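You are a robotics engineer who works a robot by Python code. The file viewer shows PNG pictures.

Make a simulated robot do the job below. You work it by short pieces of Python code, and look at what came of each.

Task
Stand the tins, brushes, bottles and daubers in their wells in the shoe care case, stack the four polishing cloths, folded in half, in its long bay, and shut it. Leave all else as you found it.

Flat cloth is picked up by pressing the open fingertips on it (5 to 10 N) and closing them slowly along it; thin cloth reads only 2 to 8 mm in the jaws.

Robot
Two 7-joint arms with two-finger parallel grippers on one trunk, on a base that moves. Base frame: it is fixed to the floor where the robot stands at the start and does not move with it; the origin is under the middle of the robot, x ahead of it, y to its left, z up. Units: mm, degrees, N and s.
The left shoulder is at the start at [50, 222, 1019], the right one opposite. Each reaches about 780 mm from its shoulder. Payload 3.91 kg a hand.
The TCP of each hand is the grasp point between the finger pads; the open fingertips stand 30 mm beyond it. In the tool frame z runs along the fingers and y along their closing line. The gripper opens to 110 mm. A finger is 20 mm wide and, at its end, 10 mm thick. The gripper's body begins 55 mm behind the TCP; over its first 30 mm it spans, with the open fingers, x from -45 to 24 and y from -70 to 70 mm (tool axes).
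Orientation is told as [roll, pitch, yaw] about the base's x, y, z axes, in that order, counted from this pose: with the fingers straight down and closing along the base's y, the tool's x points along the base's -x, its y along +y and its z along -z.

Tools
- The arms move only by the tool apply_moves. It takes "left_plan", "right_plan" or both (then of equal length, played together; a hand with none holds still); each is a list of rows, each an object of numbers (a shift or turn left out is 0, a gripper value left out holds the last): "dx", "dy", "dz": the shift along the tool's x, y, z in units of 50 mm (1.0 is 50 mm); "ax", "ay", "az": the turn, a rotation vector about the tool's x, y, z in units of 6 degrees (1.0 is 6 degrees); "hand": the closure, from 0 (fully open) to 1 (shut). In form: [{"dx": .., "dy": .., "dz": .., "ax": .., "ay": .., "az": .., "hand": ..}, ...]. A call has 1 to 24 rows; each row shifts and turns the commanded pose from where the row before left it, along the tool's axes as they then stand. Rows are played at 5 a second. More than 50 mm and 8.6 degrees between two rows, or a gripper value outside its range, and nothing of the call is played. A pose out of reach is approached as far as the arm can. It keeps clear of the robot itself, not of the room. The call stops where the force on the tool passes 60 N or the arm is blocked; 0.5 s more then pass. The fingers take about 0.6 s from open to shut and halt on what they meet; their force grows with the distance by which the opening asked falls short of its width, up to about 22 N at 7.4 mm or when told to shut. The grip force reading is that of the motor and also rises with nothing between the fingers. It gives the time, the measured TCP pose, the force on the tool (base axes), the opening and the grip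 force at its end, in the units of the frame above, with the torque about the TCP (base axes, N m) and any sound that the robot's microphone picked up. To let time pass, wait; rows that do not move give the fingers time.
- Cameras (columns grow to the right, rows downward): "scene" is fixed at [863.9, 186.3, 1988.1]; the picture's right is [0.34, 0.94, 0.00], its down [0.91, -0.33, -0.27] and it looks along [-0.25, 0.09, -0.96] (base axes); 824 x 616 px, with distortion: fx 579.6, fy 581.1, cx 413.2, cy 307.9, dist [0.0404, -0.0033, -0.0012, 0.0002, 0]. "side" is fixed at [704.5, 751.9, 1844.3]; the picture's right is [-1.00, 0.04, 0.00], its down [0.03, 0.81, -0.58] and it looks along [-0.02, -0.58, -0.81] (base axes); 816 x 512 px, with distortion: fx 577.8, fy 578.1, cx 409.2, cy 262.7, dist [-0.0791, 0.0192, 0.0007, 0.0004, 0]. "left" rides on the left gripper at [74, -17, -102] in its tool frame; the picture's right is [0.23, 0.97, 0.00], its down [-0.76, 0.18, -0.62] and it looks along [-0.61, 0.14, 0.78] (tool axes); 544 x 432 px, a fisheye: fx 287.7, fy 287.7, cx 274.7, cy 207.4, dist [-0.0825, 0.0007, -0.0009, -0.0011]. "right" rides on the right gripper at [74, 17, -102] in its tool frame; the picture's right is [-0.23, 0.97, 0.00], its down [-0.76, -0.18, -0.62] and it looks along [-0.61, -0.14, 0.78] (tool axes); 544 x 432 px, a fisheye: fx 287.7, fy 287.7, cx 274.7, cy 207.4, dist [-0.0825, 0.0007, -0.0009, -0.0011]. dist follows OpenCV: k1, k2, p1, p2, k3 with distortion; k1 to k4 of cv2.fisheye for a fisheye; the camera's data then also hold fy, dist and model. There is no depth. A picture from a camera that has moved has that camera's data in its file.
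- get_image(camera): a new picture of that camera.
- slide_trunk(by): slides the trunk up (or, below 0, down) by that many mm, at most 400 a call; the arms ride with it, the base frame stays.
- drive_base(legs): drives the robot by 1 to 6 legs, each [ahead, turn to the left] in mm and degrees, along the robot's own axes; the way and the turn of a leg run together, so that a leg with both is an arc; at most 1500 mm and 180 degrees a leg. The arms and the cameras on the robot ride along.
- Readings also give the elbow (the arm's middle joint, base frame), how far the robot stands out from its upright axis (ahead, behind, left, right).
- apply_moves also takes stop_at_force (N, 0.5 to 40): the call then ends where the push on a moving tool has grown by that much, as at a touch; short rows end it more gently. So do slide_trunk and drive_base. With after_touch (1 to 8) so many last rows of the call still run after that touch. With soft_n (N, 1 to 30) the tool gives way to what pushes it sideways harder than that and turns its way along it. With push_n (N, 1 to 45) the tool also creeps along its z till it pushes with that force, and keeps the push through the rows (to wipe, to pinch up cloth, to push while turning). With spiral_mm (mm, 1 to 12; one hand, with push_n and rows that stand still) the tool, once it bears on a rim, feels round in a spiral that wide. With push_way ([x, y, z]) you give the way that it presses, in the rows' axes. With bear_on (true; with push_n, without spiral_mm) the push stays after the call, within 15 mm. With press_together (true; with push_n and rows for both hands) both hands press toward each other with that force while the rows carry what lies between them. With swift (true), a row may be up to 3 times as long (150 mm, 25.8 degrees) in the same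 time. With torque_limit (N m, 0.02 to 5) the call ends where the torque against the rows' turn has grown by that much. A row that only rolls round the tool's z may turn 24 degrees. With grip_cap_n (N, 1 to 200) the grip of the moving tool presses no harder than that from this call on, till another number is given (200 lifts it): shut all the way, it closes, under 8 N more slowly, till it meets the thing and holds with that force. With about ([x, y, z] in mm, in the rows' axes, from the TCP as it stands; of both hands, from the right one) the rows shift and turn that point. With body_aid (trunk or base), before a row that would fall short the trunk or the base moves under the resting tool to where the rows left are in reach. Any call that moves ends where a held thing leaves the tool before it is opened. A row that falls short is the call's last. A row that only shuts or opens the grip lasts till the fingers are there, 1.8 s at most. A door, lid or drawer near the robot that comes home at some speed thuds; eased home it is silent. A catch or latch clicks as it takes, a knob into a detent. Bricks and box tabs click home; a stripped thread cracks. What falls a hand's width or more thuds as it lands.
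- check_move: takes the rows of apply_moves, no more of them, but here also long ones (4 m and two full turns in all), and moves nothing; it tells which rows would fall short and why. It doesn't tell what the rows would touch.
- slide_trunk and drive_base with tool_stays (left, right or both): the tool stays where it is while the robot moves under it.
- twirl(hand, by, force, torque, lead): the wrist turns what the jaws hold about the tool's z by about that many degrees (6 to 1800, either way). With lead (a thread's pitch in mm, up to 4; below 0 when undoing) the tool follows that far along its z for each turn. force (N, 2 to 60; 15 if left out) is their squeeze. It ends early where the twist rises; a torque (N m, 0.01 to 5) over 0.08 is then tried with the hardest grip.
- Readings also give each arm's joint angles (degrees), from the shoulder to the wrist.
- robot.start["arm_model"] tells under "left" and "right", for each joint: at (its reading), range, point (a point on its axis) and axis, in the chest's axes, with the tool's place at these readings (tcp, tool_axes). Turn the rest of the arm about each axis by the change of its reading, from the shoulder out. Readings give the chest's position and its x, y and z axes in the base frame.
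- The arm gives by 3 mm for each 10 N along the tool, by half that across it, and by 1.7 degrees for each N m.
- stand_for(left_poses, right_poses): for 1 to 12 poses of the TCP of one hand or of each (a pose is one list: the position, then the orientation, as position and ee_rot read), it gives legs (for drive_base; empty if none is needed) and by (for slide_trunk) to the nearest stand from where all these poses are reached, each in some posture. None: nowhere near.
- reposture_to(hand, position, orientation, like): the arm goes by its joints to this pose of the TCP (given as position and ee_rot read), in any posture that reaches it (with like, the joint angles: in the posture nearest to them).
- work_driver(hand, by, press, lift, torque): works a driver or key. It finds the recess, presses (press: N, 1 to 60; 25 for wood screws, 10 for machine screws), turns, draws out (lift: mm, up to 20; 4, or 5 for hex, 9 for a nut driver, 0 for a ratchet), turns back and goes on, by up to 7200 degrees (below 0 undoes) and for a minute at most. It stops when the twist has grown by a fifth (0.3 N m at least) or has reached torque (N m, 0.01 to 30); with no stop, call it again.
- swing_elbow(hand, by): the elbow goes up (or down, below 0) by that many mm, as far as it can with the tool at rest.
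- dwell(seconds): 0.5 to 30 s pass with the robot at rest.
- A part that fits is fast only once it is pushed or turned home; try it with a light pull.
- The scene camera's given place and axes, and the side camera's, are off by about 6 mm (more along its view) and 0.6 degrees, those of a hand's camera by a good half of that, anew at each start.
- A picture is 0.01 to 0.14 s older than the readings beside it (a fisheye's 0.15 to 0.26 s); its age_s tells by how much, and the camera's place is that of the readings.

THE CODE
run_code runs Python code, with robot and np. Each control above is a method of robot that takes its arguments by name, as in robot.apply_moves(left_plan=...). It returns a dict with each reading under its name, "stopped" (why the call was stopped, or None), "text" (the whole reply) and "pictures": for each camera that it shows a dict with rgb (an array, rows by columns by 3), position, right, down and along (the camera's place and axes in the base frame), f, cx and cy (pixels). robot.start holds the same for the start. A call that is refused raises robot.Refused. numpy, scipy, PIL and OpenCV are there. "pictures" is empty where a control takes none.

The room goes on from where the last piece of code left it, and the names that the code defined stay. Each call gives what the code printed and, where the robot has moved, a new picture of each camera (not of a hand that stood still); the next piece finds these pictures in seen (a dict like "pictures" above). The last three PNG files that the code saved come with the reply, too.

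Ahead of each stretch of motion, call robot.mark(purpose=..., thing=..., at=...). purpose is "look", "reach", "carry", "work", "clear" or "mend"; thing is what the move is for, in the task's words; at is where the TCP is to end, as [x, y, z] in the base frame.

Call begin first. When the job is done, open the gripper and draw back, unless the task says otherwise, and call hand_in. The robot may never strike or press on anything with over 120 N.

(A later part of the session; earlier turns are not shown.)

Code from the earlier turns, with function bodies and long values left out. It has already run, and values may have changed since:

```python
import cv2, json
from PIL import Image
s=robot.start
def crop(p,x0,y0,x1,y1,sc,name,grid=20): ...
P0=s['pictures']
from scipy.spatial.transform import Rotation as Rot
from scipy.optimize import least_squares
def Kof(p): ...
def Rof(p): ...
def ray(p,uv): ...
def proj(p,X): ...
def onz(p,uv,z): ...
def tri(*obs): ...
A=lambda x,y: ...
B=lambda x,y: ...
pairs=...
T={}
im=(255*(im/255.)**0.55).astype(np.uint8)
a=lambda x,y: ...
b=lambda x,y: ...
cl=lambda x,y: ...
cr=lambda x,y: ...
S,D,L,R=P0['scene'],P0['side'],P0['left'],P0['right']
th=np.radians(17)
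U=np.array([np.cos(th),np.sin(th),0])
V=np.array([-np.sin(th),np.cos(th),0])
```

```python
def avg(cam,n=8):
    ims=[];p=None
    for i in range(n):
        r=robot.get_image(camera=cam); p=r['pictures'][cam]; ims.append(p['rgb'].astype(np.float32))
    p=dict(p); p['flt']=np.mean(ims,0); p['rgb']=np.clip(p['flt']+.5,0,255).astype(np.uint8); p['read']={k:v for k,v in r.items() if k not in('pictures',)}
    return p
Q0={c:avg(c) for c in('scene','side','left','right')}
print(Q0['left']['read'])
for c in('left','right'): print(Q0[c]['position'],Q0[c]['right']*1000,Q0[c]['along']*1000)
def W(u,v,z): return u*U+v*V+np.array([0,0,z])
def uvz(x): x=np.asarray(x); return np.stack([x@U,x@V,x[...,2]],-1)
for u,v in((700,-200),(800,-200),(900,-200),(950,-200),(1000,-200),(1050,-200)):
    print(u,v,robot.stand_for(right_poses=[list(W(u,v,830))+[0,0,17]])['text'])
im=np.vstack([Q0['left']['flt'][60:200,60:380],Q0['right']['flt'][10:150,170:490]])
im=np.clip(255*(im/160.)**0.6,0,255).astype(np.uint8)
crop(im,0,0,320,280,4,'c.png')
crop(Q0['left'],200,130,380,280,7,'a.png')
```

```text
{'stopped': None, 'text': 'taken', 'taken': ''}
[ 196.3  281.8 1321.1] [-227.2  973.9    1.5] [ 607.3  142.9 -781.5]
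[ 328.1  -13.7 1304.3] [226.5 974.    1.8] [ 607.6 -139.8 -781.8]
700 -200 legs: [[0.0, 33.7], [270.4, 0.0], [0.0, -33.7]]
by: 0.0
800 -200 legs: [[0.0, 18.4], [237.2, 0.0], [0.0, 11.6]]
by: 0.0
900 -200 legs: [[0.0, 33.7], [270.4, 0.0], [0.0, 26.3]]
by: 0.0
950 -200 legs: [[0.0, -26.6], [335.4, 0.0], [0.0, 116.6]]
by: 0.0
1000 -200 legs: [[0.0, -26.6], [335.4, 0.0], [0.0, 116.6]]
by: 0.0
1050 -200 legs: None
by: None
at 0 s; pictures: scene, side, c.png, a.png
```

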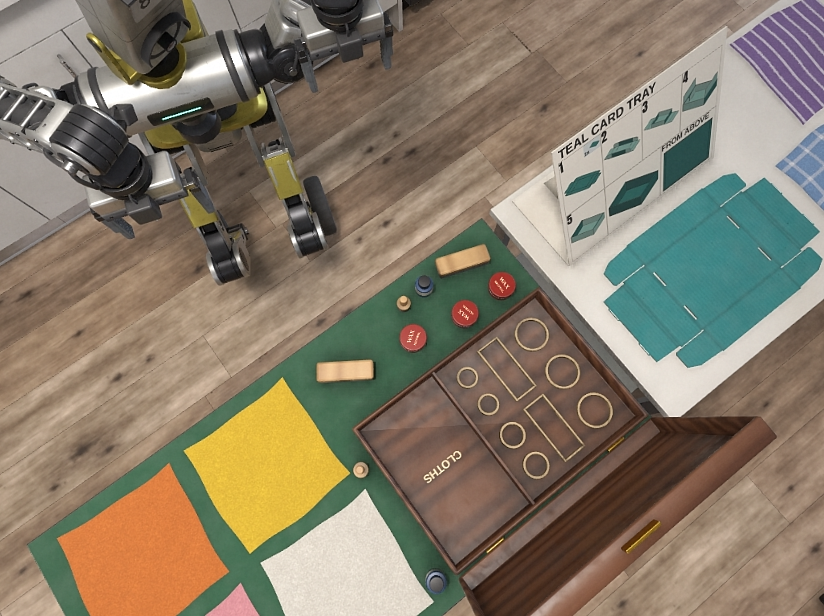

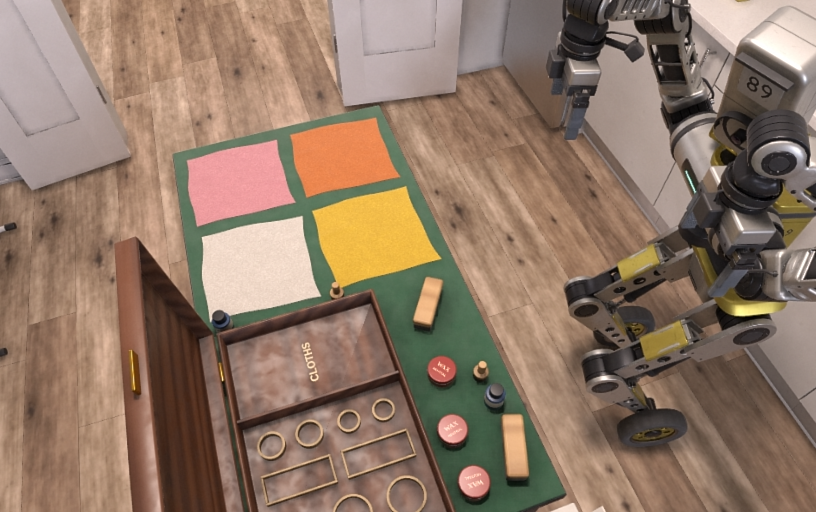

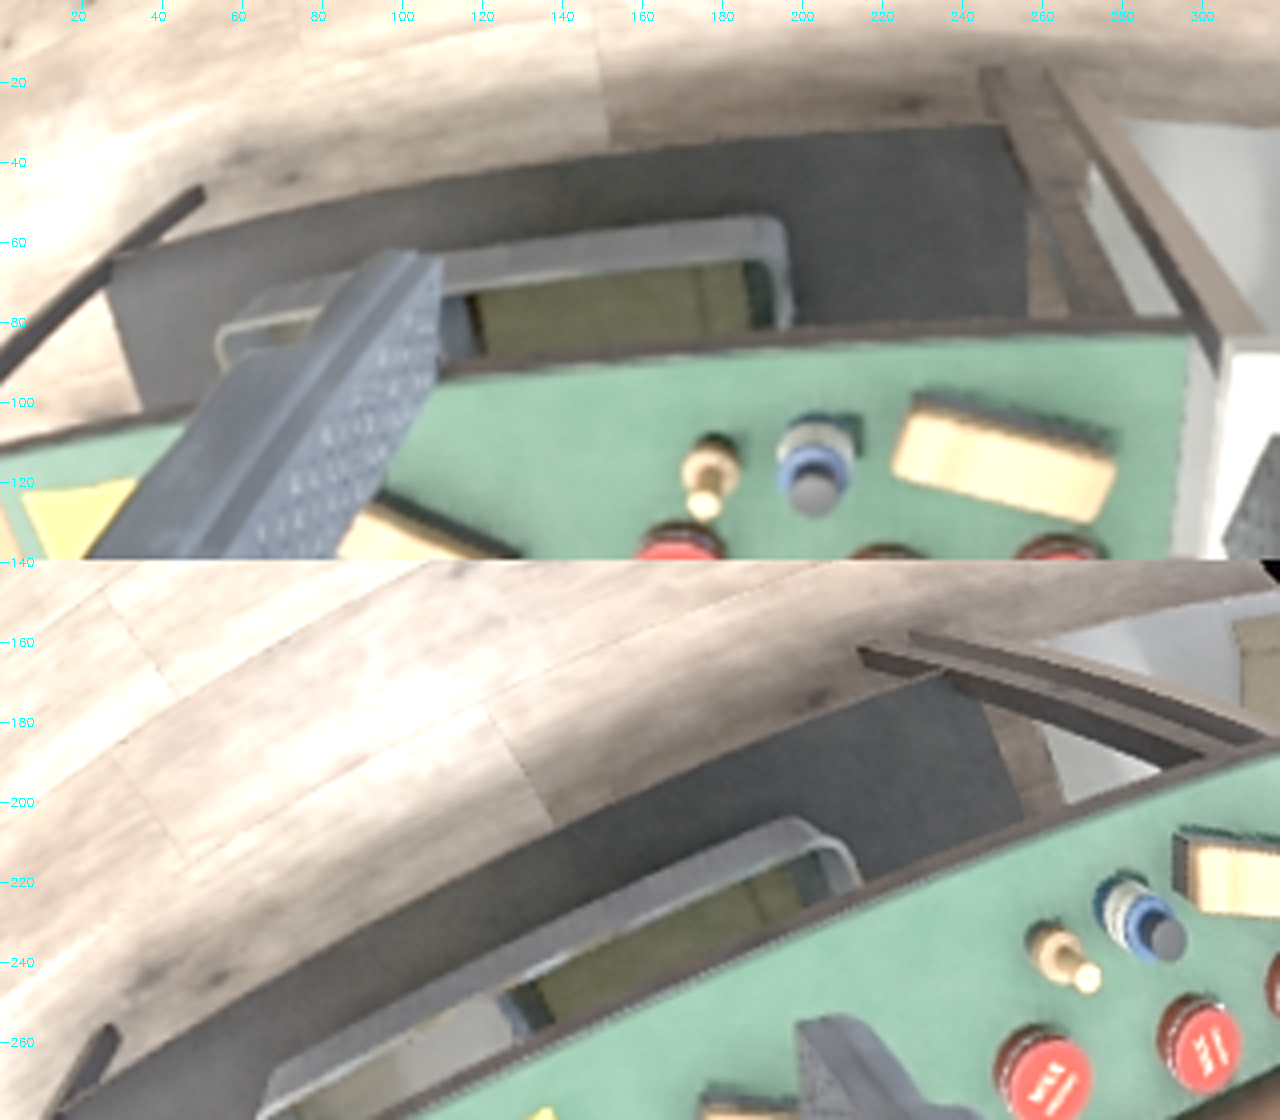

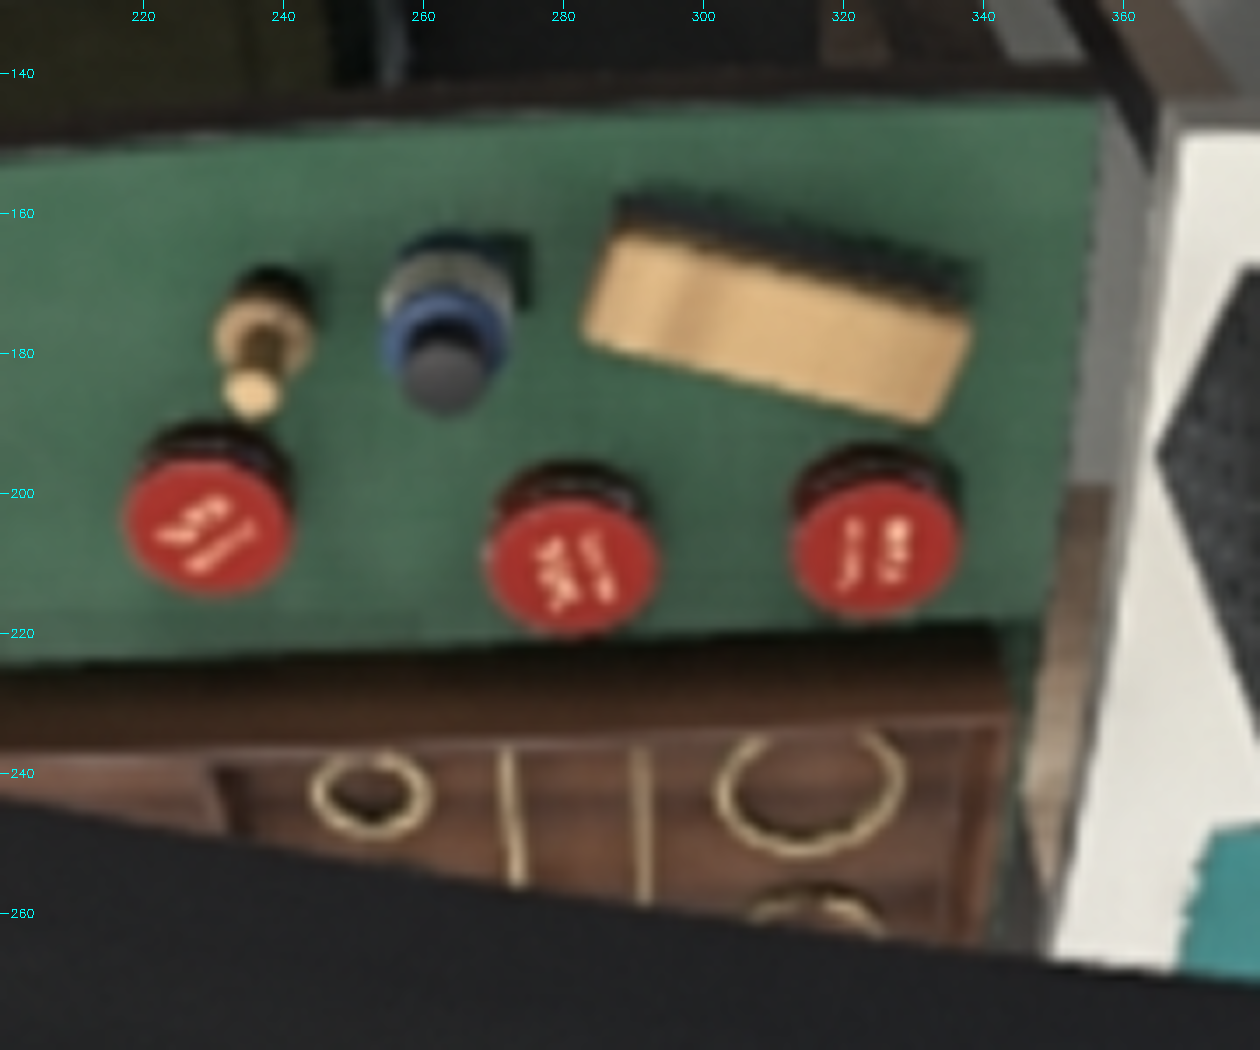

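```python
from scipy.ndimage import map_coordinates
R0=np.diag([-1.,1,-1])
def rpy2R(r): return Rot.from_euler('xyz',r,degrees=True).as_matrix()@R0
def R2rpy(Rm): return Rot.from_matrix(Rm@R0.T).as_euler('xyz',degrees=True)
CAL={c:np.zeros(6) for c in('scene','side','left','right')}
for c in Q0: Q0[c]['cam']=c
def cal(p,k=None):
    k=CAL[p['cam']] if k is None else k
    Rc=Rof(p); q=dict(p)
    q['position']=p['position']+k[:3]@Rc
    Rn=Rot.from_rotvec(np.radians(k[3:])).as_matrix().T@Rc
    q['right'],q['down'],q['along']=Rn
    return q
LA=lambda x,y:(200+x/7-.5,130+y/7-.5)
RB=lambda x,y:(320+x/5-.5,50+y/5-.5)
C=lambda x,y:(90+x/3-.5,90+y/3-.5)
obs={k:[(Q0['scene'],v[0]),(Q0['side'],v[1])] for k,v in pairs.items() if k not in('yel','handle','tableFR','or1','or2','y1','y2','floorFR','hinge')}
for k,uv in {'tinA':LA(208,526),'tinB':LA(571,567),'tinC':LA(874,547),'bot1':LA(444,378),'dau1':LA(251,394),'w_d1':LA(371,794),'tableFL':LA(1101,98),'w_t1':LA(811,783)}.items(): obs[k].append((Q0['left'],uv))
for k,uv in {'tinA':RB(562,455),'tinB':RB(759,410),'tinC':RB(890,349),'bot1':RB(709,273),'dau1':RB(608,320),'w_d1':RB(667,640),'tableFL':RB(885,38),'w_t1':RB(879,542)}.items(): obs[k].append((Q0['right'],uv))
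cams=list(CAL)
def prior(ks):
    r=[]
    for c,k in zip(cams,ks):
        sp,sr=((4,4,8),0.45) if c in('scene','side') else ((2.3,2.3,3.5),0.27)
        r+=list(k[:3]/np.array(sp))+list(k[3:]/sr)
    return r
names=list(obs)
def res(x):
    ks=x[:24].reshape(4,6); X=x[24:].reshape(-1,3); r=prior(ks); cc={c:cal(Q0[c],k) for c,k in zip(cams,ks)}
    for n,Xi in zip(names,X):
        for p,uv in obs[n]: r+=list((proj(cc[p['cam']],Xi)[0]-uv)/0.4)
    for grp in([n for n in names if n[:2] in('w_','r1','r2')],['tinA','tinB','tinC'],['bot1','bot2'],['dau1','dau2'],['br1','br2'],['wh','tableFL']):
        z=np.array([X[names.index(n),2] for n in grp]); r+=list((z-z.mean())/0.3)
    return np.array(r)
x0=np.r_[np.zeros(24),np.ravel([T[n] for n in names])]
o=least_squares(res,x0,loss='soft_l1')
for c,k in zip(cams,o.x[:24].reshape(4,6)): CAL[c]=k; print(c,k[:3],k[3:]*10)
for n,Xi in zip(names,o.x[24:].reshape(-1,3)):
    T[n]=Xi; print(n,uvz(Xi),[np.round(proj(cal(p),Xi)[0]-uv,1) for p,uv in obs[n]])
c1=lambda x,y:(60+x/4-.5,60+y/4-.5); c2=lambda x,y:(170+x/4-.5,10+(y-560)/4-.5)
Lc,Rc_=cal(Q0['left']),cal(Q0['right'])
for n,p,q in(('shelfL',(1003,126),(945,671)),('binTopL',(770,243),(826,838)),('binBotL',(765,214),(795,816)),('olive',(745,262),(795,862)),('olive2',(482,295),(543,1012)),('binTopR',(220,333),(260,1115))):
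    X,e=tri((Lc,c1(*p)),(Rc_,c2(*q))); print(n,uvz(X),e)
```

```text
scene [-0.1 -0.2  3.7] [-4.6  0.5  2.9]
side [ 0.9 -0.  -5.3] [-3.3  0.7 -1.3]
left [ 0.2 -0.7  3.4] [-0.3  0.9  0.5]
right [-0.3  1.3 -1.7] [-0.  -0.7 -0.3]
tinA [672.   80.9 797.2] [array([-0.2,  0. ]), array([0.1, 0.1]), array([-0.1,  0.2]), array([0.1, 0. ])]
tinB [696.5 200.4 797.2] [array([0.1, 0. ]), array([ 0.1, -0.2]), array([ 0.1, -0.2]), array([0. , 0.4])]
tinC [695.6 302.1 797.3] [array([ 0.1, -0.1]), array([-0.2,  0.1]), array([-0.1, -0.1]), array([-0.3, -0.2])]
bot1 [596.4 167.4 829.7] [array([-0.1,  0.3]), array([0. , 0.2]), array([-0.2, -0.2]), array([ 0.2, -0. ])]
dau1 [601.1 109.7 825. ] [array([-0.1,  0. ]), array([ 0. , -0.1]), array([ 0.2, -0.1]), array([0. , 0.2])]
dau2 [ 822.3 -161.1  825. ] [array([-0.1, -0.1]), array([-0.1,  0.1])]
bot2 [1067.7 -165.1  829.6] [array([ 0.1, -0.3]), array([-0.3, -0.5])]
br1 [644.2 -73.5 802.3] [array([-0.1,  0.1]), array([0.1, 0.1])]
br2 [601.7 269.7 802.2] [array([0.2, 0. ]), array([ 0.1, -0.1])]
w_d1 [806.3 120.3 791.3] [array([0.2, 0.2]), array([ 0.2, -0.1]), array([ 0.3, -0.1]), array([-0.7,  0. ])]
w_d2 [874.7 120.3 791.2] [array([ 0.2, -0. ]), array([ 0. , -0.2])]
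w_b1 [951.4 120.1 791.2] [array([-0.1,  0.2]), array([0.2, 0.2])]
w_b2 [1023.9  119.6  791.2] [array([-0.1,  0.1]), array([0.1, 0.1])]
w_t1 [815.9 284.6 791.2] [array([-0.4,  0.2]), array([0.2, 0.3]), array([-0. ,  0.7]), array([-0., -0.])]
r1a [777.3 171.2 791.2] [array([ 0.3, -0.2]), array([-0.1, -0.3])]
r1b [777.4 221.8 791.2] [array([ 0.1, -0.2]), array([-0.1, -0.2])]
r1c [903.8 222.4 791.2] [array([0.1, 0.1]), array([ 0.1, -0.1])]
r1d [903.6 172.  791.2] [array([-0.2, -0. ]), array([-0.1,  0.1])]
r2a [926.3 171.1 791.2] [array([-0. , -0.1]), array([-0.1, -0. ])]
r2b [926.1 221.5 791.2] [array([-0.5, -0.2]), array([-0.4,  0.2])]
r2c [1052.9  221.8  791.2] [array([ 0.3, -0.1]), array([-0. , -0.3])]
r2d [1052.8  172.   791.2] [array([-0. ,  0.1]), array([0.1, 0. ])]
caseFR [ 751.4 -126.7  821.8] [array([-0.1, -0.2]), array([-0.2,  0.1])]
caseBR [1076.4 -124.6  827.2] [array([0.2, 0.2]), array([ 0.5, -0.1])]
divF [758.5  66.5 817.6] [array([-0.1, -0.2]), array([-0.2,  0.1])]
divB [1071.5   66.2  817. ] [array([-0.1, -0.1]), array([-0.1,  0. ])]
tableFL [543.4 373.8 771.4] [array([0.2, 0.2]), array([ 0.1, -0.1]), array([-0.2,  0.2]), array([ 0.2, -1.2])]
wh [ 856.1 -177.3  771.4] [array([-0.1, -0. ]), array([-0. ,  0.1])]
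shelfL [568.6 332.9 238.8] [array([-0. , -0.1]), array([0.1, 0.1])]
binTopL [651.1 107.3 331.9] [array([0.2, 1.3]), array([-0.7, -1.2])]
binBotL [639.3  99.7 277.2] [array([0.1, 0.9]), array([-0.5, -0.8])]
olive [679.2  77.1 293.6] [array([0. , 0.3]), array([-0.2, -0.3])]
olive2 [ 713.1 -212.5  251.9] [array([0.3, 3.3]), array([-1.7, -3.2])]
binTopR [ 641.8 -471.8  370. ] [array([0. , 0.2]), array([-0.1, -0.2])]
at 0 s; pictures: none, as the robot has not moved
```

```python
def tips(pos,Rm,gap):
    out=[]
    for sg in(-1,1):
        for x,y in((-10,0),(10,0),(10,10),(-10,10)):
            out.append(np.array(pos)+Rm@np.array([x,sg*(gap/2+y),30]))
    return np.array(out)
def view(p,x0,y0,x1,y1,sc,curves=(),pts=(),gamma=1,grid=20):
    rgb=p['rgb']
    if gamma!=1: rgb=(255*(rgb/255.)**gamma).astype(np.uint8)
    x0=max(0,int(x0));y0=max(0,int(y0));x1=int(x1);y1=int(y1)
    im=np.ascontiguousarray(cv2.resize(rgb[y0:y1,x0:x1],None,fx=sc,fy=sc,interpolation=cv2.INTER_CUBIC))
    pc=cal(p)
    for cu in curves:
        q=(proj(pc,cu)-[x0,y0]+.5)*sc
        cv2.polylines(im,[np.round(q*8).astype(np.int32)],True,(0,255,0),1,cv2.LINE_AA,3)
    for X in pts:
        q=(proj(pc,X)[0]-[x0,y0]+.5)*sc; cv2.drawMarker(im,tuple(int(t) for t in np.round(q)),(0,255,255),cv2.MARKER_CROSS,10,1)
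    if grid:
        for x in range((x0//grid+1)*grid,x1,grid):
            X=int((x-x0+.5)*sc); cv2.line(im,(X,0),(X,8),(0,255,255),1); cv2.putText(im,str(x),(X-12,20),0,0.4,(0,255,255),1)
        for y in range((y0//grid+1)*grid,y1,grid):
            Y=int((y-y0+.5)*sc); cv2.line(im,(0,Y),(8,Y),(0,255,255),1); cv2.putText(im,str(y),(10,Y+4),0,0.4,(0,255,255),1)
    return im
def mosaic(ims,name,cols=2):
    h=max(i.shape[0] for i in ims);w=max(i.shape[1] for i in ims);rows=(len(ims)+cols-1)//cols
    M=np.zeros((rows*h,cols*w,3),np.uint8)
    for k,i in enumerate(ims): M[k//cols*h:k//cols*h+i.shape[0],k%cols*w:k%cols*w+i.shape[1]]=i
    Image.fromarray(M).save(name)
tl=tips(s['left_position'],R0,110); tr=tips(s['right_position'],R0,110)
ims=[]
for c in('scene','side'):
    for t in(tl[:4],tl[4:],tr[:4],tr[4:]):
        m=proj(cal(Q0[c]),t).mean(0); ims.append(view(Q0[c],m[0]-18,m[1]-18,m[0]+18,m[1]+18,8,[t],grid=10))
mosaic(ims,'a.png',4)
ims=[]
for c,tt in(('left',tl),('right',tr)):
    for t in(tt[:4],tt[4:]):
        m=proj(cal(Q0[c]),t).mean(0); ims.append(view(Q0[c],m[0]-40,m[1]-40,m[0]+40,m[1]+40,7,[t],gamma=.6,grid=10))
mosaic(ims,'b.png',2)
```

```text
at 0 s; pictures: a.png, b.png
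```

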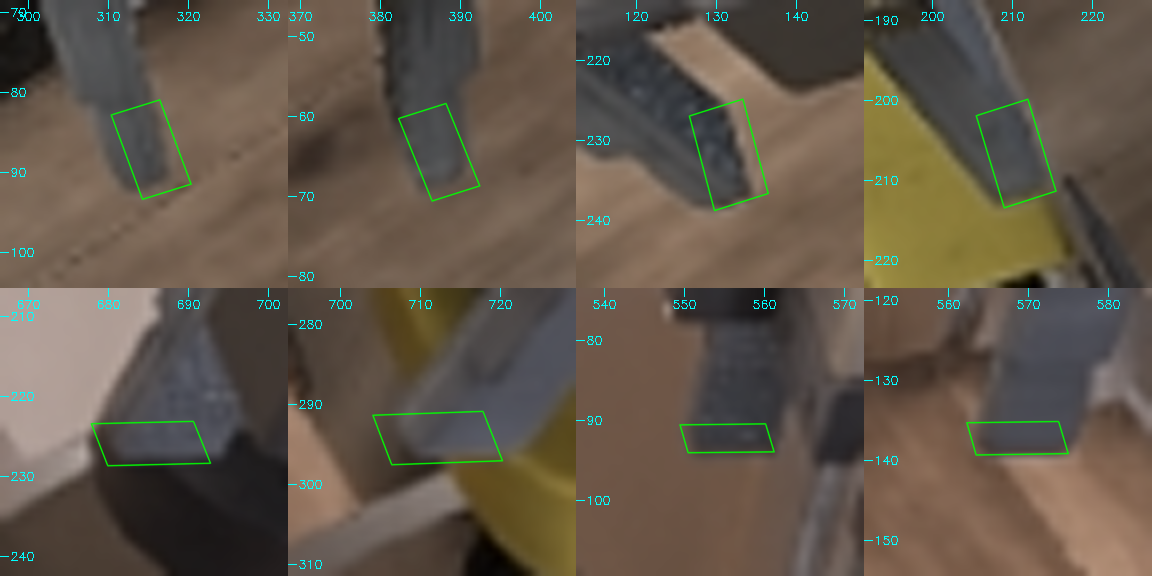

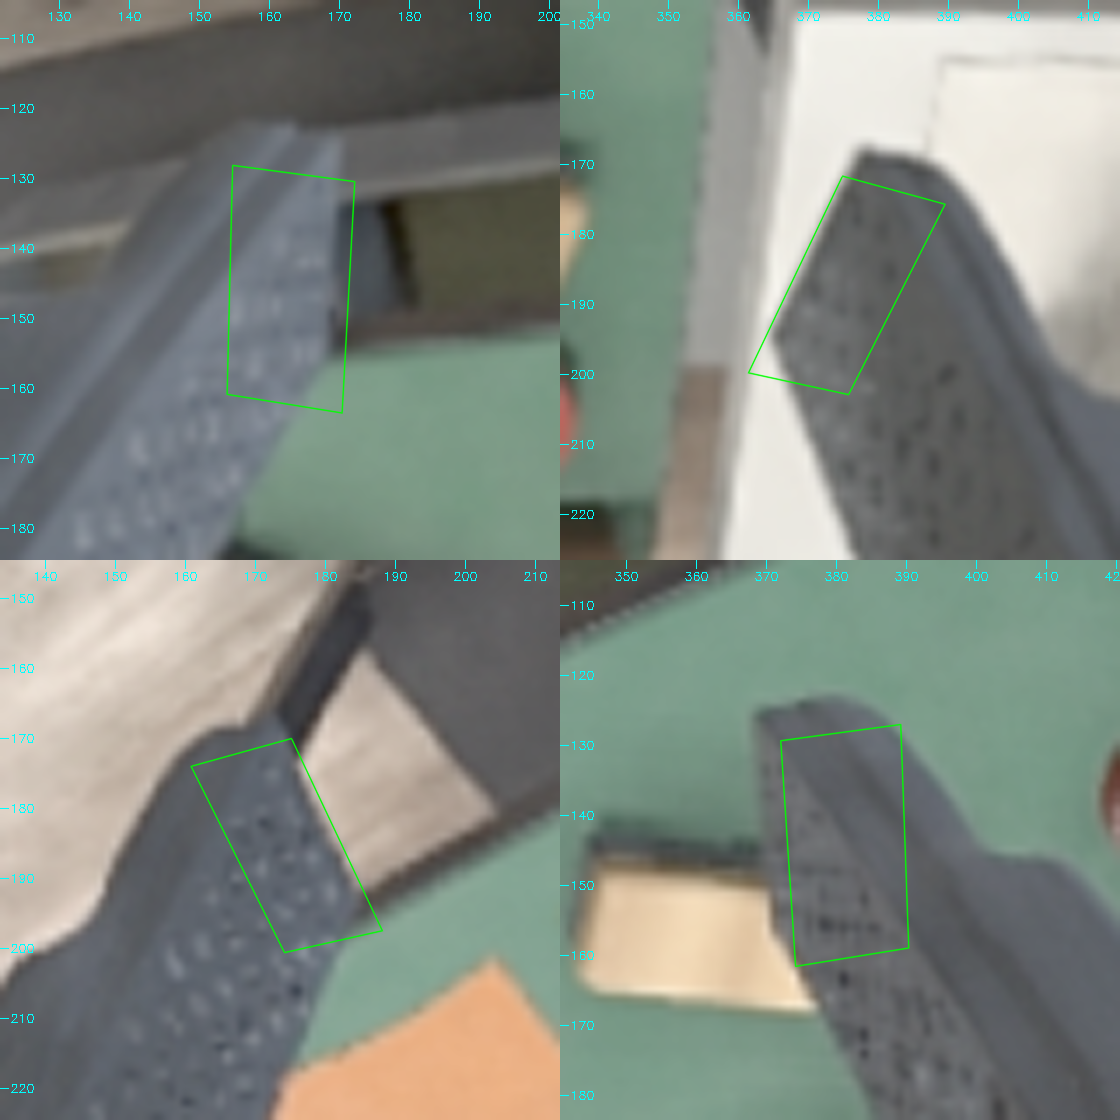

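```python
fixed=[]
for c,tt,uvs in(('left',tl,[(168.3,155),(170,123.5),(364.7,195),(377.5,167.8)]),('right',tr,[(185.3,194),(173,166.5),(370.5,156),(367.8,125)])):
    for i,uv in zip((0,1,4,5),uvs): fixed.append((Q0[c],tt[i],np.array(uv),1.0))
for c,offs in(('scene',[(-2.3,-.8),(-2,-.8),(-1.6,-.3),(-1.4,-.3)]),('side',[(1.5,-.6),(2.2,-.4),(.8,.5),(1.1,.5)])):
    for t,of in zip((tl[:4],tl[4:],tr[:4],tr[4:]),offs):
        X=t.mean(0); fixed.append((Q0[c],X,proj(cal(Q0[c]),X)[0]+of,0.8))
groups=[[n for n in names if n[:2] in('w_','r1','r2')],['tinA','tinB','tinC'],['bot1','bot2'],['dau1','dau2'],['br1','br2'],['wh','tableFL']]
def BA(show=True):
    names=list(obs); ix={n:i for i,n in enumerate(names)}
    by={}
    for n in names:
        for ob in obs[n]: by.setdefault(id(ob[0]),[ob[0],[],[],[]]); e=by[id(ob[0])]; e[1].append(ix[n]); e[2].append(ob[1]); e[3].append(ob[2] if len(ob)>2 else .4)
    def res(x):
        ks=x[:24].reshape(4,6); X=x[24:].reshape(-1,3); r=[np.array(prior(ks))]; kk=dict(zip(cams,ks))
        for p,ii,uv,sg in by.values(): r.append(((proj(cal(p,kk[p['cam']]),X[ii])-np.array(uv))/np.array(sg)[:,None]).ravel())
        for p,Xi,uv,sg in fixed: r.append((proj(cal(p,kk[p['cam']]),Xi)[0]-uv)/sg)
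        for g in groups:
            z=np.array([X[ix[n],2] for n in g]); r.append((z-z.mean())/0.3)
        return np.concatenate(r)
    o=least_squares(res,np.r_[np.ravel([CAL[c] for c in cams]),np.ravel([T[n] for n in names])],loss='soft_l1',f_scale=1.5,max_nfev=30)
    for c,k in zip(cams,o.x[:24].reshape(4,6)): CAL[c]=k; print(c,k[:3],k[3:]*10)
    for n,Xi in zip(names,o.x[24:].reshape(-1,3)):
        T[n]=Xi
        if show: print(n,uvz(Xi),' '.join(str(np.round(proj(cal(ob[0]),Xi)[0]-ob[1],1)) for ob in obs[n]))
    print('fixed',' '.join(str(np.round(proj(cal(p),Xi)[0]-uv,1)) for p,Xi,uv,sg in fixed))
BA()
AM=s['arm_model']
def rotm(a,t):
    K=np.array([[0,-a[2],a[1]],[a[2],0,-a[0]],[-a[1],a[0],0]]); return np.eye(3)+np.sin(t)*K+(1-np.cos(t))*K@K
ARM={}
for h in AM:
    m=AM[h]; ax=np.array(m['axis'],float); ax/=np.linalg.norm(ax,axis=1)[:,None]
    ARM[h]=dict(at=np.array(m['at']),rng=np.array(m['range']),pt=np.array(m['point']),ax=ax,tcp=np.array(m['tcp']),R=np.array(m['tool_axes']).T)
def fk(h,q):
    m=ARM[h];Rm=np.eye(3);t=np.zeros(3);P=[];Ax=[]
    for i in range(7):
        P.append(Rm@m['pt'][i]+t);Ax.append(Rm@m['ax'][i])
        Ri=rotm(m['ax'][i],np.radians(q[i]-m['at'][i]))
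        t=Rm@(m['pt'][i]-Ri@m['pt'][i])+t;Rm=Rm@Ri
    return Rm@m['tcp']+t,Rm@m['R'],np.array(P),np.array(Ax)
def ik(h,p,Rm,q0,it=150,center=0.03):
    m=ARM[h];q=np.array(q0,float);lo,hi=m['rng'].T
    for k in range(it):
        x,Rx,P,Ax=fk(h,q); e=np.r_[p-x,200*Rot.from_matrix(Rm@Rx.T).as_rotvec()]
        J=np.vstack([np.cross(Ax,x-P).T,200*Ax.T])
        mg=25.;g=(np.clip(lo+mg-q,0,None)-np.clip(q-hi+mg,0,None))*center*(k<it-20)
        free=np.ones(7,bool)
        for _ in range(3):
            Jf=J*free;Ji=Jf.T@np.linalg.inv(Jf@Jf.T+100*np.eye(6))
            dq=np.degrees(Ji@e)+(np.eye(7)-Ji@Jf)@(g*free)
            bad=((q+dq<lo)|(q+dq>hi))&free&((q<=lo+1e-6)|(q>=hi-1e-6))
            if not bad.any():break
            free&=~bad
        dq*=min(1,10/max(np.abs(dq).max(),1e-9)); q=np.clip(q+dq,lo,hi)
        if np.abs(dq).max()<0.02: break
    return q,np.linalg.norm(e)
for h in ARM:
    for q in([0]*7,[90,0,0,0,0,0,0],[45,30,0,90,0,0,0]):
        x,Rx,P,_=fk(h,q); print(h,q,x,P[3],P[5],Rx.round(1).tolist())
```

```text
scene [ 2.5 -0.5  3.8] [-5.6  0.1  4.1]
side [-1.2  0.5 -4.7] [-2.6  0.7 -0.1]
left [-0.2  1.3  7.6] [-2.4  1.   0.5]
right [ 1.7  3.4 -2.3] [-1.  -1.3  0.9]
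tinA [675.   80.7 800.3] [-0.2  0. ] [0.1 0.2] [-0.2  0.1] [0.2 0.1]
tinB [699.6 199.8 800.4] [ 0.1 -0. ] [ 0.1 -0.2] [ 0.1 -0.3] [0.  0.4]
tinC [698.9 301.  800.4] [ 0.  -0.1] [-0.2  0.1] [ 0. -0.] [-0.4 -0.1]
bot1 [599.7 167.1 832.7] [-0.1  0.3] [0.1 0.3] [-0.2 -0.3] [0.2 0.1]
dau1 [604.4 109.6 828.1] [-0.1  0. ] [ 0.1 -0.1] [ 0.1 -0.2] [0.1 0.3]
dau2 [ 824.3 -160.9  828.1] [-0.2 -0. ] [-0.1  0.2]
bot2 [1069.1 -165.3  832.6] [ 0.1 -0.2] [-0.2 -0.4]
br1 [647.  -73.1 805.6] [-0.1  0.1] [0.1 0.1]
br2 [605.3 269.  805.6] [0.2 0. ] [ 0.1 -0.1]
w_d1 [809.  119.8 794.7] [0.3 0.2] [ 0.2 -0. ] [ 0.1 -0.1] [-0.6 -0.1]
w_d2 [877.1 119.6 794.6] [ 0.2 -0. ] [ 0.  -0.2]
w_b1 [953.6 119.2 794.6] [-0.1  0.2] [0.2 0.2]
w_b2 [1025.8  118.6  794.6] [-0.1  0.1] [0.1 0.1]
w_t1 [818.8 283.4 794.6] [-0.4  0.1] [0.2 0.3] [-0.1  0.8] [-0.1 -0. ]
r1a [780.1 170.5 794.5] [ 0.3 -0.2] [-0.1 -0.3]
r1b [780.3 221.  794.6] [ 0.2 -0.2] [-0.1 -0.2]
r1c [906.2 221.3 794.6] [0.1 0.1] [ 0.1 -0.1]
r1d [906.  171.  794.6] [-0.2 -0. ] [-0.1  0.1]
r2a [928.6 170.1 794.6] [-0.  -0.1] [-0.1 -0. ]
r2b [928.5 220.4 794.6] [-0.4 -0.3] [-0.4  0.2]
r2c [1054.9  220.4  794.5] [ 0.3 -0.1] [-0.  -0.3]
r2d [1054.7  170.8  794.6] [-0.   0.1] [0. 0.]
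caseFR [ 753.8 -126.3  825.3] [-0.1 -0.1] [-0.2  0.1]
caseBR [1077.7 -124.8  830.9] [0.2 0.3] [ 0.4 -0.1]
divF [761.2  66.3 821. ] [-0.1 -0.2] [-0.2  0.1]
divB [1073.2   65.4  820.5] [-0.1 -0.1] [-0.1  0. ]
tableFL [547.5 372.5 774.7] [0.1 0.2] [-0.  -0.2] [0.1 0.2] [ 0.2 -1. ]
wh [ 858.  -177.2  774.7] [-0.1  0. ] [-0.   0.2]
fixed [0.1 2.6] [ 0.3 -0. ] [-0.7 -0. ] [ 0.2 -1.7] [ 0.3 -0.4] [-0.4 -0.3] [0.1 1. ] [ 0.2 -0.3] [0.5 0.1] [ 0.2 -0.2] [0.1 0.1] [-0.2 -0.1] [0.1 0.3] [-0.3  0. ] [ 0.1 -0.5] [ 0.  -0.6]
left [0, 0, 0, 0, 0, 0, 0] [  50.   222.2 -775.7] [  70.   222.2 -297.6] [  50.   222.1 -585.7] [[-1.0, -0.0, -0.0], [-0.0, 1.0, 0.0], [0.0, 0.0, -1.0]]
left [90, 0, 0, 0, 0, 0, 0] [825.7 222.2   0. ] [347.6 222.2  20. ] [635.7 222.1   0. ] [[-0.0, -0.0, 1.0], [-0.0, 1.0, 0.0], [-1.0, -0.0, -0.0]]
left [45, 30, 0, 90, 0, 0, 0] [596.6 381.  157.7] [ 246.4  371.  -168.2] [462.3 381.   23.3] [[0.6, -0.4, 0.7], [0.5, 0.9, 0.0], [-0.6, 0.4, 0.7]]
right [0, 0, 0, 0, 0, 0, 0] [  50.1 -222.1 -775.6] [  70.1 -222.2 -297.6] [  50.2 -222.1 -585.6] [[-1.0, 0.0, 0.0], [0.0, 1.0, 0.0], [-0.0, 0.0, -1.0]]
right [90, 0, 0, 0, 0, 0, 0] [ 825.6 -222.1    0.1] [ 347.6 -222.2   20.1] [ 635.6 -222.1    0.2] [[0.0, -0.0, 1.0], [0.0, 1.0, 0.0], [-1.0, 0.0, 0.0]]
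right [45, 30, 0, 90, 0, 0, 0] [ 596.7 -381.   157.7] [ 246.5 -371.  -168.1] [ 462.3 -381.    23.4] [[0.6, 0.4, 0.7], [-0.5, 0.9, -0.0], [-0.6, -0.4, 0.7]]
at 0 s; pictures: none, as the robot has not moved
```

```python
Sc,Dc,Lc,Rc_=[cal(Q0[c]) for c in cams]
print('card base',uvz(onz(Sc,[(568,262),(717,175),(490,207),(668,416)],790)))
for z in(1000,1050,1100): print('card top',z,uvz(onz(Sc,[(556,150),(727,28)],z)).tolist())
cl_side={'pink':[(290,211),(560,150),(617,338),(322,410)],'orange':[(601,134),(858,84),(932,260),(649,323)],'white':[(335,441),(638,378),(693,619),(360,697)],'yellow':[(666,363),(948,288),(1054,506),(752,594)]}
CL={}
for k,v in cl_side.items(): CL[k]=uvz(onz(Dc,[C(*t) for t in v],777)); print(k,CL[k][:,:2].round(0).tolist(),CL[k].mean(0))
print('scene yellow',uvz(onz(Sc,[(249,552),(184,451),(283,377),(349.5,472.5)],777)).round(0).tolist())
print('table',uvz(onz(Dc,[C(248,191),C(868,46)],775)))
for n,p,q in(('handleR',A(975,1053),C(122,782)),('handleL',A(1075,966),C(143,910)),('lidBackInnerR',A(516,1170),C(328,745)),('lidHingeR',A(480,1137),C(367,735)),('hingeR',A(562,1057),C(390,818)),('hingeR2',A(609,1017),C(399,874))):
    X,e=tri((Sc,p),(Dc,q)); print(n,uvz(X),e)
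def onv(p,uv,v):
    d=ray(p,uv); t=(v-p['position']@V)/(d@V); return np.squeeze(p['position']+d*t[:,None])
def onu(p,uv,u):
    d=ray(p,uv); t=(u-p['position']@U)/(d@U); return np.squeeze(p['position']+d*t[:,None])
print('lid right side',uvz(onv(Dc,[C(139,439),C(75,461),C(367,735)],-126)))
print('case left',uvz(onz(Sc,[A(715,264),A(1046,645)],828)),'floor',uvz(onz(Sc,[A(707,297),A(1003,648),A(470,1093),A(688,912)],783)))
crop(Q0['scene'],440,380,824,616,3,'a.png')
crop(Q0['side'],100,220,260,512,4,'b.png')
```

```text
card base [[ 745.4  451.   790. ]
 [ 791.3  848.4  790. ]
 [ 542.3  398.4  790. ]
 [1113.8  393.4  790. ]]
card top 1000 [[587.2883476470026, 487.2914883185123, 1000.0], [590.188791067083, 923.828537215386, 999.9999999999999]]
card top 1050 [[602.1997183811312, 458.9128350872628, 1050.0], [604.9528647400012, 873.2806446303373, 1050.0]]
card top 1100 [[617.1110891152598, 430.5341818560134, 1100.0], [619.7169384129195, 822.7327520452889, 1100.0]]
pink [[1092.0, -704.0], [850.0, -698.0], [850.0, -461.0], [1092.0, -466.0]] [ 971.  -582.1  777. ]
orange [[811.0, -706.0], [572.0, -693.0], [579.0, -458.0], [822.0, -468.0]] [ 695.8 -581.4  777. ]
white [[1086.0, -431.0], [844.0, -413.0], [858.0, -177.0], [1099.0, -191.0]] [ 971.6 -303.1  777. ]
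yellow [[819.0, -421.0], [576.0, -423.0], [573.0, -185.0], [811.0, -184.0]] [ 695.  -303.4  777. ]
scene yellow [[816.0, -422.0, 777.0], [579.0, -423.0, 777.0], [575.0, -183.0, 777.0], [815.0, -184.0, 777.0]]
table [[1125.3 -744.6  775. ]
 [ 546.  -743.6  775. ]]
handleR [1129.    80.2 1175.4] [array([0.6, 0.6]), array([ 0.8, -0.1])]
handleL [1129.2  140.1 1168.5] [array([-0.6, -0.6]), array([-0.9,  0.2])]
lidBackInnerR [1113.  -119.7  841.2] [array([-0.2, -0.3]), array([-0.3,  0.1])]
lidHingeR [1088.9 -126.3  829.2] [array([0., 0.]), array([ 0., -0.])]
hingeR [1083.3  -58.3  832.9] [array([-0.1, -0.2]), array([-0.2,  0. ])]
hingeR2 [1084.6  -20.6  827. ] [array([0., 0.]), array([ 0., -0.])]
lid right side [[1113.8 -126.  1161.8]
 [1147.8 -126.  1158.1]
 [1088.9 -126.   829.6]]
case left [[ 754.1  347.9  828. ]
 [1081.3  350.1  828. ]] floor [[ 764.5  343.7  783. ]
 [1073.3  342.1  783. ]
 [1073.5 -117.7  783. ]
 [1074.5   63.   783. ]]
at 0 s; pictures: a.png, b.png
```

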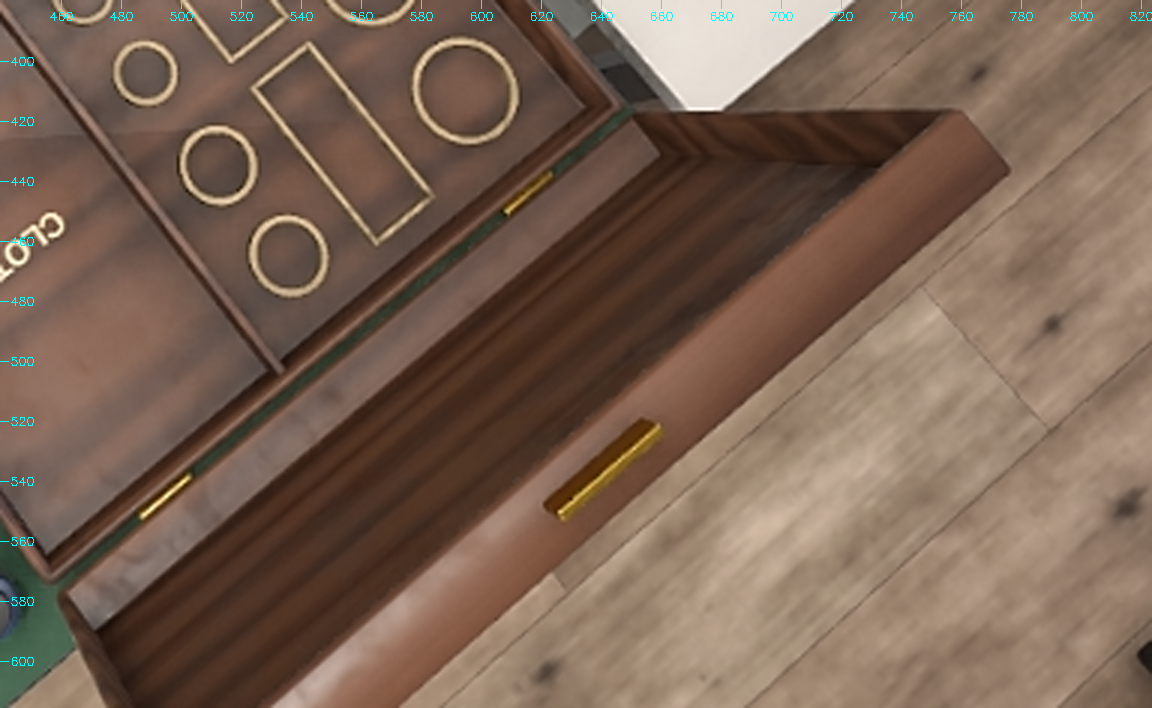

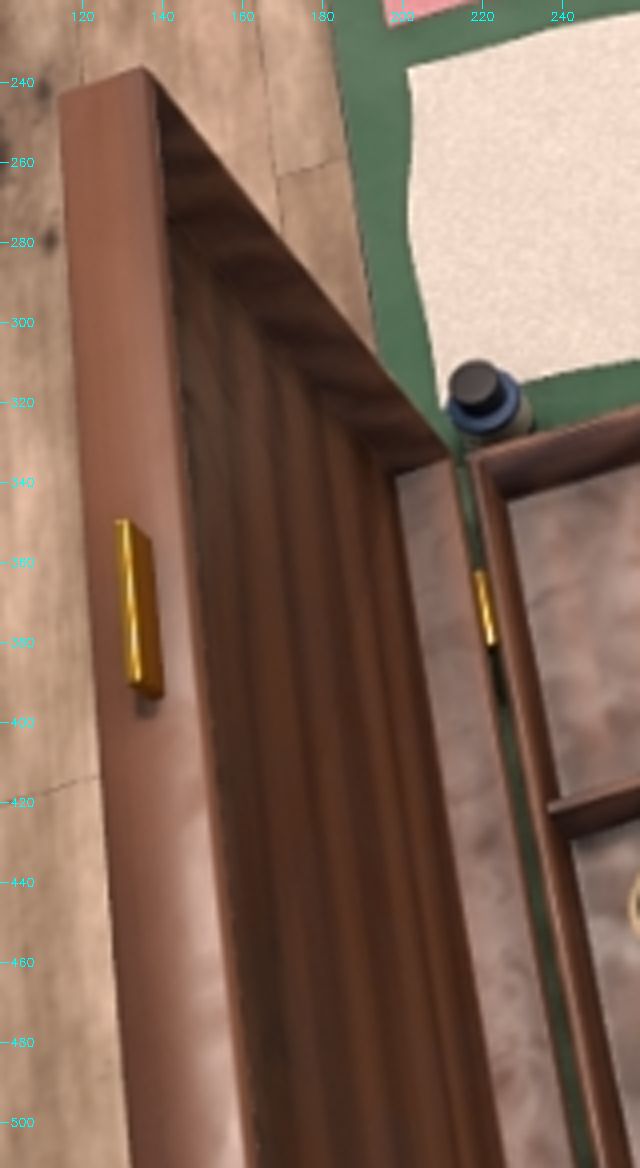

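```python
def ori(yaw,tilt=0,side=0):
    return Rot.from_euler('z',17+yaw,degrees=True).as_matrix()@Rot.from_euler('y',-tilt,degrees=True).as_matrix()@Rot.from_euler('x',side,degrees=True).as_matrix()@R0
def chest(uB,vB,h,zc=1019.3): return W(uB,vB,zc),Rot.from_euler('z',17+h,degrees=True).as_matrix()
def solve(h,ch,p,Rm,q0):
    c,Rc=ch; q,e=ik(h,Rc.T@(p-c),Rc.T@Rm,q0); _,_,P,_=fk(h,q); return q,e,uvz(Rc@P[3]+c)
def allsol(h,ch,p,Rm,n=30):
    rs=np.random.RandomState(0);lo,hi=ARM[h]['rng'].T;out=[]
    for i in range(n):
        q,e,el=solve(h,ch,p,Rm,lo+(hi-lo)*rs.rand(7))
        if e<1 and not any(np.abs(q-o[0]).max()<35 for o in out): out.append((q,el))
    return out
ch=chest(340,-20,0)
for h,p in(('left',W(700,200,816)),('right',W(824,-161,840))):
    for q,el in allsol(h,ch,p,ori(0)): print(h,q,el)
tip=lambda u,v,z,Rm: W(u,v,z)-30*Rm[:,2]
seqL=[('tinB',700,200,789,0,15),('wt3',1015,283,797,0,15),('tinC',699,301,789,0,0),('wt2',917,283,797,0,0),('tinA',675,81,789,0,0),('wt1',819,283,797,0,0),('br1',647,-73,790,53,15),('wr2',992,195,798,0,15),('br2',605,269,790,68,0),('wr1',843,196,798,0,0),('bot1',600,167,805,0,20),('bot1',600,167,805,60,20),('wb2',1026,119,813,0,20),('dau1',604,110,810,0,0),('wd',809,120,818,0,0)]
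for q0 in([110,35,-110,90,20,95,-120],[110,35,-110,90,-160,-95,60]):
    q=q0
    for n,u,v,z,y,t in seqL:
        Rm=ori(y,t); q,e,el=solve('left',ch,tip(u,v,z,Rm),Rm,q); print(n,q,round(e,1),el)
q=ARM['right']['at']
for n,u,v,z,y,t in [('pre',900,-165,900,0,20),('bot2',1069,-165,805,0,35),('wb1',954,119,813,0,35),('wb1',954,119,813,25,35),('dau2',824,-161,810,0,20),('wd2',877,120,818,30,25),('wd1',809,120,818,40,25)]:
    Rm=ori(y,t); q,e,el=solve('right',ch,tip(u,v,z,Rm),Rm,q); print(n,q,round(e,1),el)
```

```text
left [  60.5   55.9  -58.5  124.  -100.   104.1 -117.6] [552.6 439.2 939.4]
left [ 116.4   55.2 -123.7  124.   -83.8   72.4 -116.6] [ 559.1  437.2 1091. ]
left [ -45.8  136.6   33.3  124.   -73.7   55.8 -120.2] [ 562.   398.9 1163.3]
left [  60.1   55.7  -58.   124.    79.8 -104.4   62.3] [552.6 438.7 937.9]
left [-53.4 130.   43.6 124.  100.8 -64.2  62.1] [ 560.6  421.4 1128. ]
left [ 122.1   52.7 -130.7  124.    98.5  -68.2   62.9] [ 559.9  429.8 1110.5]
right [  78.2   31.8  -71.2   90.2 -100.2  102.4 -124.3] [ 648.7 -382.9  971.8]
right [ 117.8   25.4 -128.8   90.2  -62.7   66.4 -129.7] [ 639.6 -355.8 1136.8]
right [  77.5   31.6  -70.3   90.2   79.2 -103.    55.5] [ 648.6 -382.1  969.1]
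tinB [ 118.5   60.9 -126.   136.6 -103.4   68.8 -103.9] 0.0 [ 535.1  454.4 1084.9]
wt3 [  93.6   23.3 -106.8   32.2  -77.3   69.8 -171.8] 0.0 [ 670.8  302.3 1031.1]
tinC [ 112.6   75.1 -117.5  120.7  -87.9   82.3 -135.9] 0.0 [ 480.   485.3 1046.8]
wt2 [  99.    35.6 -109.6   57.3  -76.    82.1 -160.5] 0.0 [ 641.   360.1 1052.1]
tinA [ 106.9   34.7 -110.1  124.1  -84.    73.9  -93.9] 0.0 [ 636.3  356.3 1086.8]
wt1 [ 106.4   53.6 -113.6   91.7  -80.5   79.6 -144.7] 0.0 [ 575.9  430.9 1065.7]
br1 [ 105.    -6.5 -104.   104.3  -83.9   85.6  -18.9] 0.0 [ 674.8  149.4 1090.5]
wr2 [  96.1   23.6 -106.6   51.4  -83.7   69.2 -152.2] 0.0 [ 669.5  303.6 1043.3]
br2 [ 114.6   85.8 -117.8  142.7  -91.5   86.7  -55.5] 0.0 [ 429.7  497.7 1027.3]
wr1 [ 104.    39.8 -111.2   86.8  -78.4   78.7 -136.1] 0.0 [ 625.3  378.3 1070.5]
bot1 [ 113.6   51.6 -113.9  144.   -94.5   78.6  -88.7] 58.7 [ 575.6  424.3 1091.6]
bot1 [ 113.1   35.1 -113.4  144.   -88.9   89.4  -14.7] 14.1 [ 626.8  358.5 1111.6]
wb2 [  94.9    9.6 -105.2   37.9  -85.4   67.4 -150.6] 0.0 [ 686.1  232.7 1039.5]
dau1 [ 111.4   42.8 -108.3  141.   -82.6   75.9  -85.2] 0.0 [ 607.6  390.6 1097.8]
wd [ 105.7   33.4 -108.    94.4  -77.5   80.1 -122.2] 0.0 [ 640.9  350.3 1083.4]
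tinB [ 121.4   59.8 -129.2  136.6 -103.    67.1 -103.4] 0.0 [ 535.7  451.8 1093.3]
wt3 [  93.6   23.3 -106.9   32.2  -77.2   69.8 -171.9] 0.0 [ 670.8  302.3 1031.2]
tinC [ 112.7   75.1 -117.6  120.7  -87.9   82.3 -135.9] 0.0 [ 480.   485.3 1046.9]
wt2 [  99.    35.6 -109.6   57.3  -76.    82.  -160.5] 0.0 [ 641.   360.1 1052.2]
tinA [ 106.9   34.7 -110.1  124.1  -84.    73.9  -93.9] 0.0 [ 636.3  356.3 1087. ]
wt1 [ 106.5   53.6 -113.6   91.7  -80.5   79.6 -144.7] 0.0 [ 575.9  430.8 1065.9]
br1 [ 105.    -6.5 -104.   104.3  -83.9   85.6  -18.9] 0.0 [ 674.9  149.4 1090.5]
wr2 [  96.1   23.6 -106.6   51.4  -83.7   69.2 -152.2] 0.0 [ 669.5  303.6 1043.3]
br2 [ 114.6   85.8 -117.7  142.7  -91.5   86.7  -55.5] 0.0 [ 429.7  497.7 1027.3]
wr1 [ 104.    39.8 -111.2   86.8  -78.4   78.7 -136.1] 0.0 [ 625.3  378.3 1070.4]
bot1 [ 113.6   51.6 -113.9  144.   -94.5   78.6  -88.7] 58.7 [ 575.6  424.3 1091.6]
bot1 [ 113.1   35.1 -113.4  144.   -88.9   89.4  -14.7] 14.1 [ 626.8  358.5 1111.5]
wb2 [  94.9    9.6 -105.2   37.9  -85.4   67.4 -150.6] 0.0 [ 686.1  232.7 1039.5]
dau1 [ 111.4   42.8 -108.3  141.   -82.6   75.9  -85.2] 0.0 [ 607.6  390.6 1097.8]
wd [ 105.7   33.4 -108.    94.4  -77.5   80.1 -122.2] 0.0 [ 640.9  350.3 1083.3]
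pre [ 127.1   25.  -128.9   87.7  109.3  -60.5   52.1] 0.0 [ 617.8 -354.  1176.1]
bot2 [  98.1    9.8 -123.5   43.2   98.2  -45.1   38.1] 0.0 [ 684.7 -276.7 1050.2]
wb1 [  93.8  -22.4 -108.2   36.9   75.7  -64.5   67.2] 0.0 [ 657.7 -111.2 1031. ]
wb1 [  94.1  -10.2 -104.5   51.1   78.8  -53.4   44.5] 0.0 [ 679.2 -170.6 1035. ]
dau2 [ 107.6   38.4 -111.9  110.2   79.6  -68.9   74.1] 0.0 [ 625.5 -412.7 1086. ]
wd2 [  98.3   -6.7 -102.8   65.3   85.5  -62.7   45.7] 0.0 [ 680.9 -188.  1057.1]
wd1 [ 100.8   -0.9 -102.7   84.3   83.1  -61.    49.5] 0.0 [ 682.8 -218.1 1070.7]
at 0 s; pictures: none, as the robot has not moved
```

```python
ST=dict(s)
def upd(r,quiet=False):
    for k,v in r.items():
        if k not in('pictures',): ST[k]=v
    if not quiet: rep()
    return r
def pose(h): return np.array(ST[h+'_position'],float),rpy2R(ST[h+'_ee_rot'])
def chnow():
    return np.array(ST['chest position'],float),np.array(ST['chest axes'],float).T
def rep():
    c,Rc=chnow(); print('t',ST['time_s'],'stopped',ST['stopped'],'| chest',uvz(c),'head',round(np.degrees(np.arctan2(Rc[1,0],Rc[0,0]))-17,2),ST['robot x, y, heading'])
    for h in('left','right'):
        p,Rm=pose(h); print(' ',h,'tip',uvz(p+30*Rm[:,2]),'rpy',ST[h+'_ee_rot'],'F',uvz(np.array(ST[h+'_ft_force'])),'gap',ST[h+'_finger_gap'],'gf',ST[h+'_gripper_force'],'q',np.round(ST[h+'_joint angles']).astype(int),'el',uvz(np.array(ST[h+'_elbow'])).round())
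    for k in ST:
        if 'sound' in k or 'heard' in k: print(k,ST[k])
ch=chest(360,-10,0); Rm=ori(0,12); pp=tip(700,200,889,Rm)
q,e,el=solve('left',ch,pp,Rm,[122,52,-130,124,98,-68,62]); print(q,e,el)
for t in np.linspace(0,1,9):
    x,Rx,P,_=fk('left',ARM['left']['at']*(1-t)+q*t); print(x,Rx[:,2],P[3])
p0=ch[1].T@(pp-ch[0])+[0,0,1019.3]; r0=R2rpy(ch[1].T@Rm); print(p0,r0)
robot.mark(purpose='reach',thing='tin',at=list(map(float,p0)))
try:
    r=upd(robot.reposture_to(hand='left',position=p0.round(1).tolist(),orientation=r0.round(2).tolist(),like=q.round(1).tolist())); print(r['text'])
except robot.Refused as ex: print('refused',ex)
```

```text
[ 139.2   58.6 -123.2  135.5  102.9  -76.8   69.9] 0.05090392223736621 [ 529.   457.6 1140.2]
[270.9 299.1 199.9] [-0.  0. -1.] [ 31.1 381.2 251.7]
[287.2 308.4 201.1] [ 0.3 -0.5 -0.8] [-21.  430.4 201.5]
[311.6 329.3 232.8] [ 0.5 -0.8 -0.2] [-43.  470.6 136.5]
[348.4 370.2 254.5] [ 0.6 -0.7  0.3] [-32.  499.6  72.9]
[409.9 389.1 231.7] [ 0.7 -0.5  0.5] [  6.7 516.2  26.3]
[474.8 339.5 166.1] [ 0.9 -0.4  0.3] [ 61.1 520.2   7.7]
[490.2 241.   72.3] [ 0.9 -0.5 -0.2] [115.7 512.4  20.9]
[433.  177.9 -31.8] [ 0.6 -0.4 -0.7] [155.4 494.3  62. ]
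[ 333.8  210.  -101. ] [ 0.2  0.  -1. ] [169.  467.6 120.9]
[333.8 210.  918.3] [  0. -12.  -0.]
t 5.5 stopped None | chest [   0.     0.  1020.3] head -17.0 [0.2, -3.3, -0.1]
  left tip [386.6 101.5 888.8] rpy [0.0, -12.2, 0.0] F [ 0.2 -1.1  0.1] gap 110.0 gf 0.1 q [ 135   60 -119  136  102  -79   71] el [ 303.  400. 1130.]
  right tip [ 375.3 -148.  1173.2] rpy [0.0, 0.0, 0.0] F [ 4.   0.5 -2.8] gap 110.0 gf 0.1 q [ 151    0 -124   50  155 -110   43] el [ 135. -256. 1275.]
time_s: 5.5
left_position: [333.7, 210.1, 918.1]
left_ee_rot: [0.0, -12.2, 0.0]
left_ft_force: [0.5, -1.0, 0.1]
left_ft_torque: [0.23, 0.26, 0.05]
left_finger_gap: 110.0
left_gripper_force: 0.1
left_joint angles: [135.3, 59.9, -119.0, 135.8, 101.5, -78.9, 70.6]
left_elbow: [173.0, 471.0, 1130.0]
right_position: [402.2, -31.8, 1203.2]
right_ee_rot: [0.0, 0.0, 0.0]
right_ft_force: [3.7, 1.7, -2.8]
right_ft_torque: [-0.25, 0.42, 0.0]
right_finger_gap: 110.0
right_gripper_force: 0.1
right_joint angles: [151.1, -0.1, -124.0, 50.3, 154.7, -110.5, 43.0]
right_elbow: [204.0, -205.0, 1275.0]
trunk travel left (down, up): [-261.0, 221.0]
robot x, y, heading: [0.2, -3.3, -0.1]
stands out: [450.0, 290.0, 540.0, 290.0]
chest position: [0.0, 0.0, 1020.3]
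chest axes: [[1.0, 0.0, 0.0], [0.0, 1.0, 0.0], [0.0, 0.0, 1.0]]
at 5 s; pictures: scene, left, side
```

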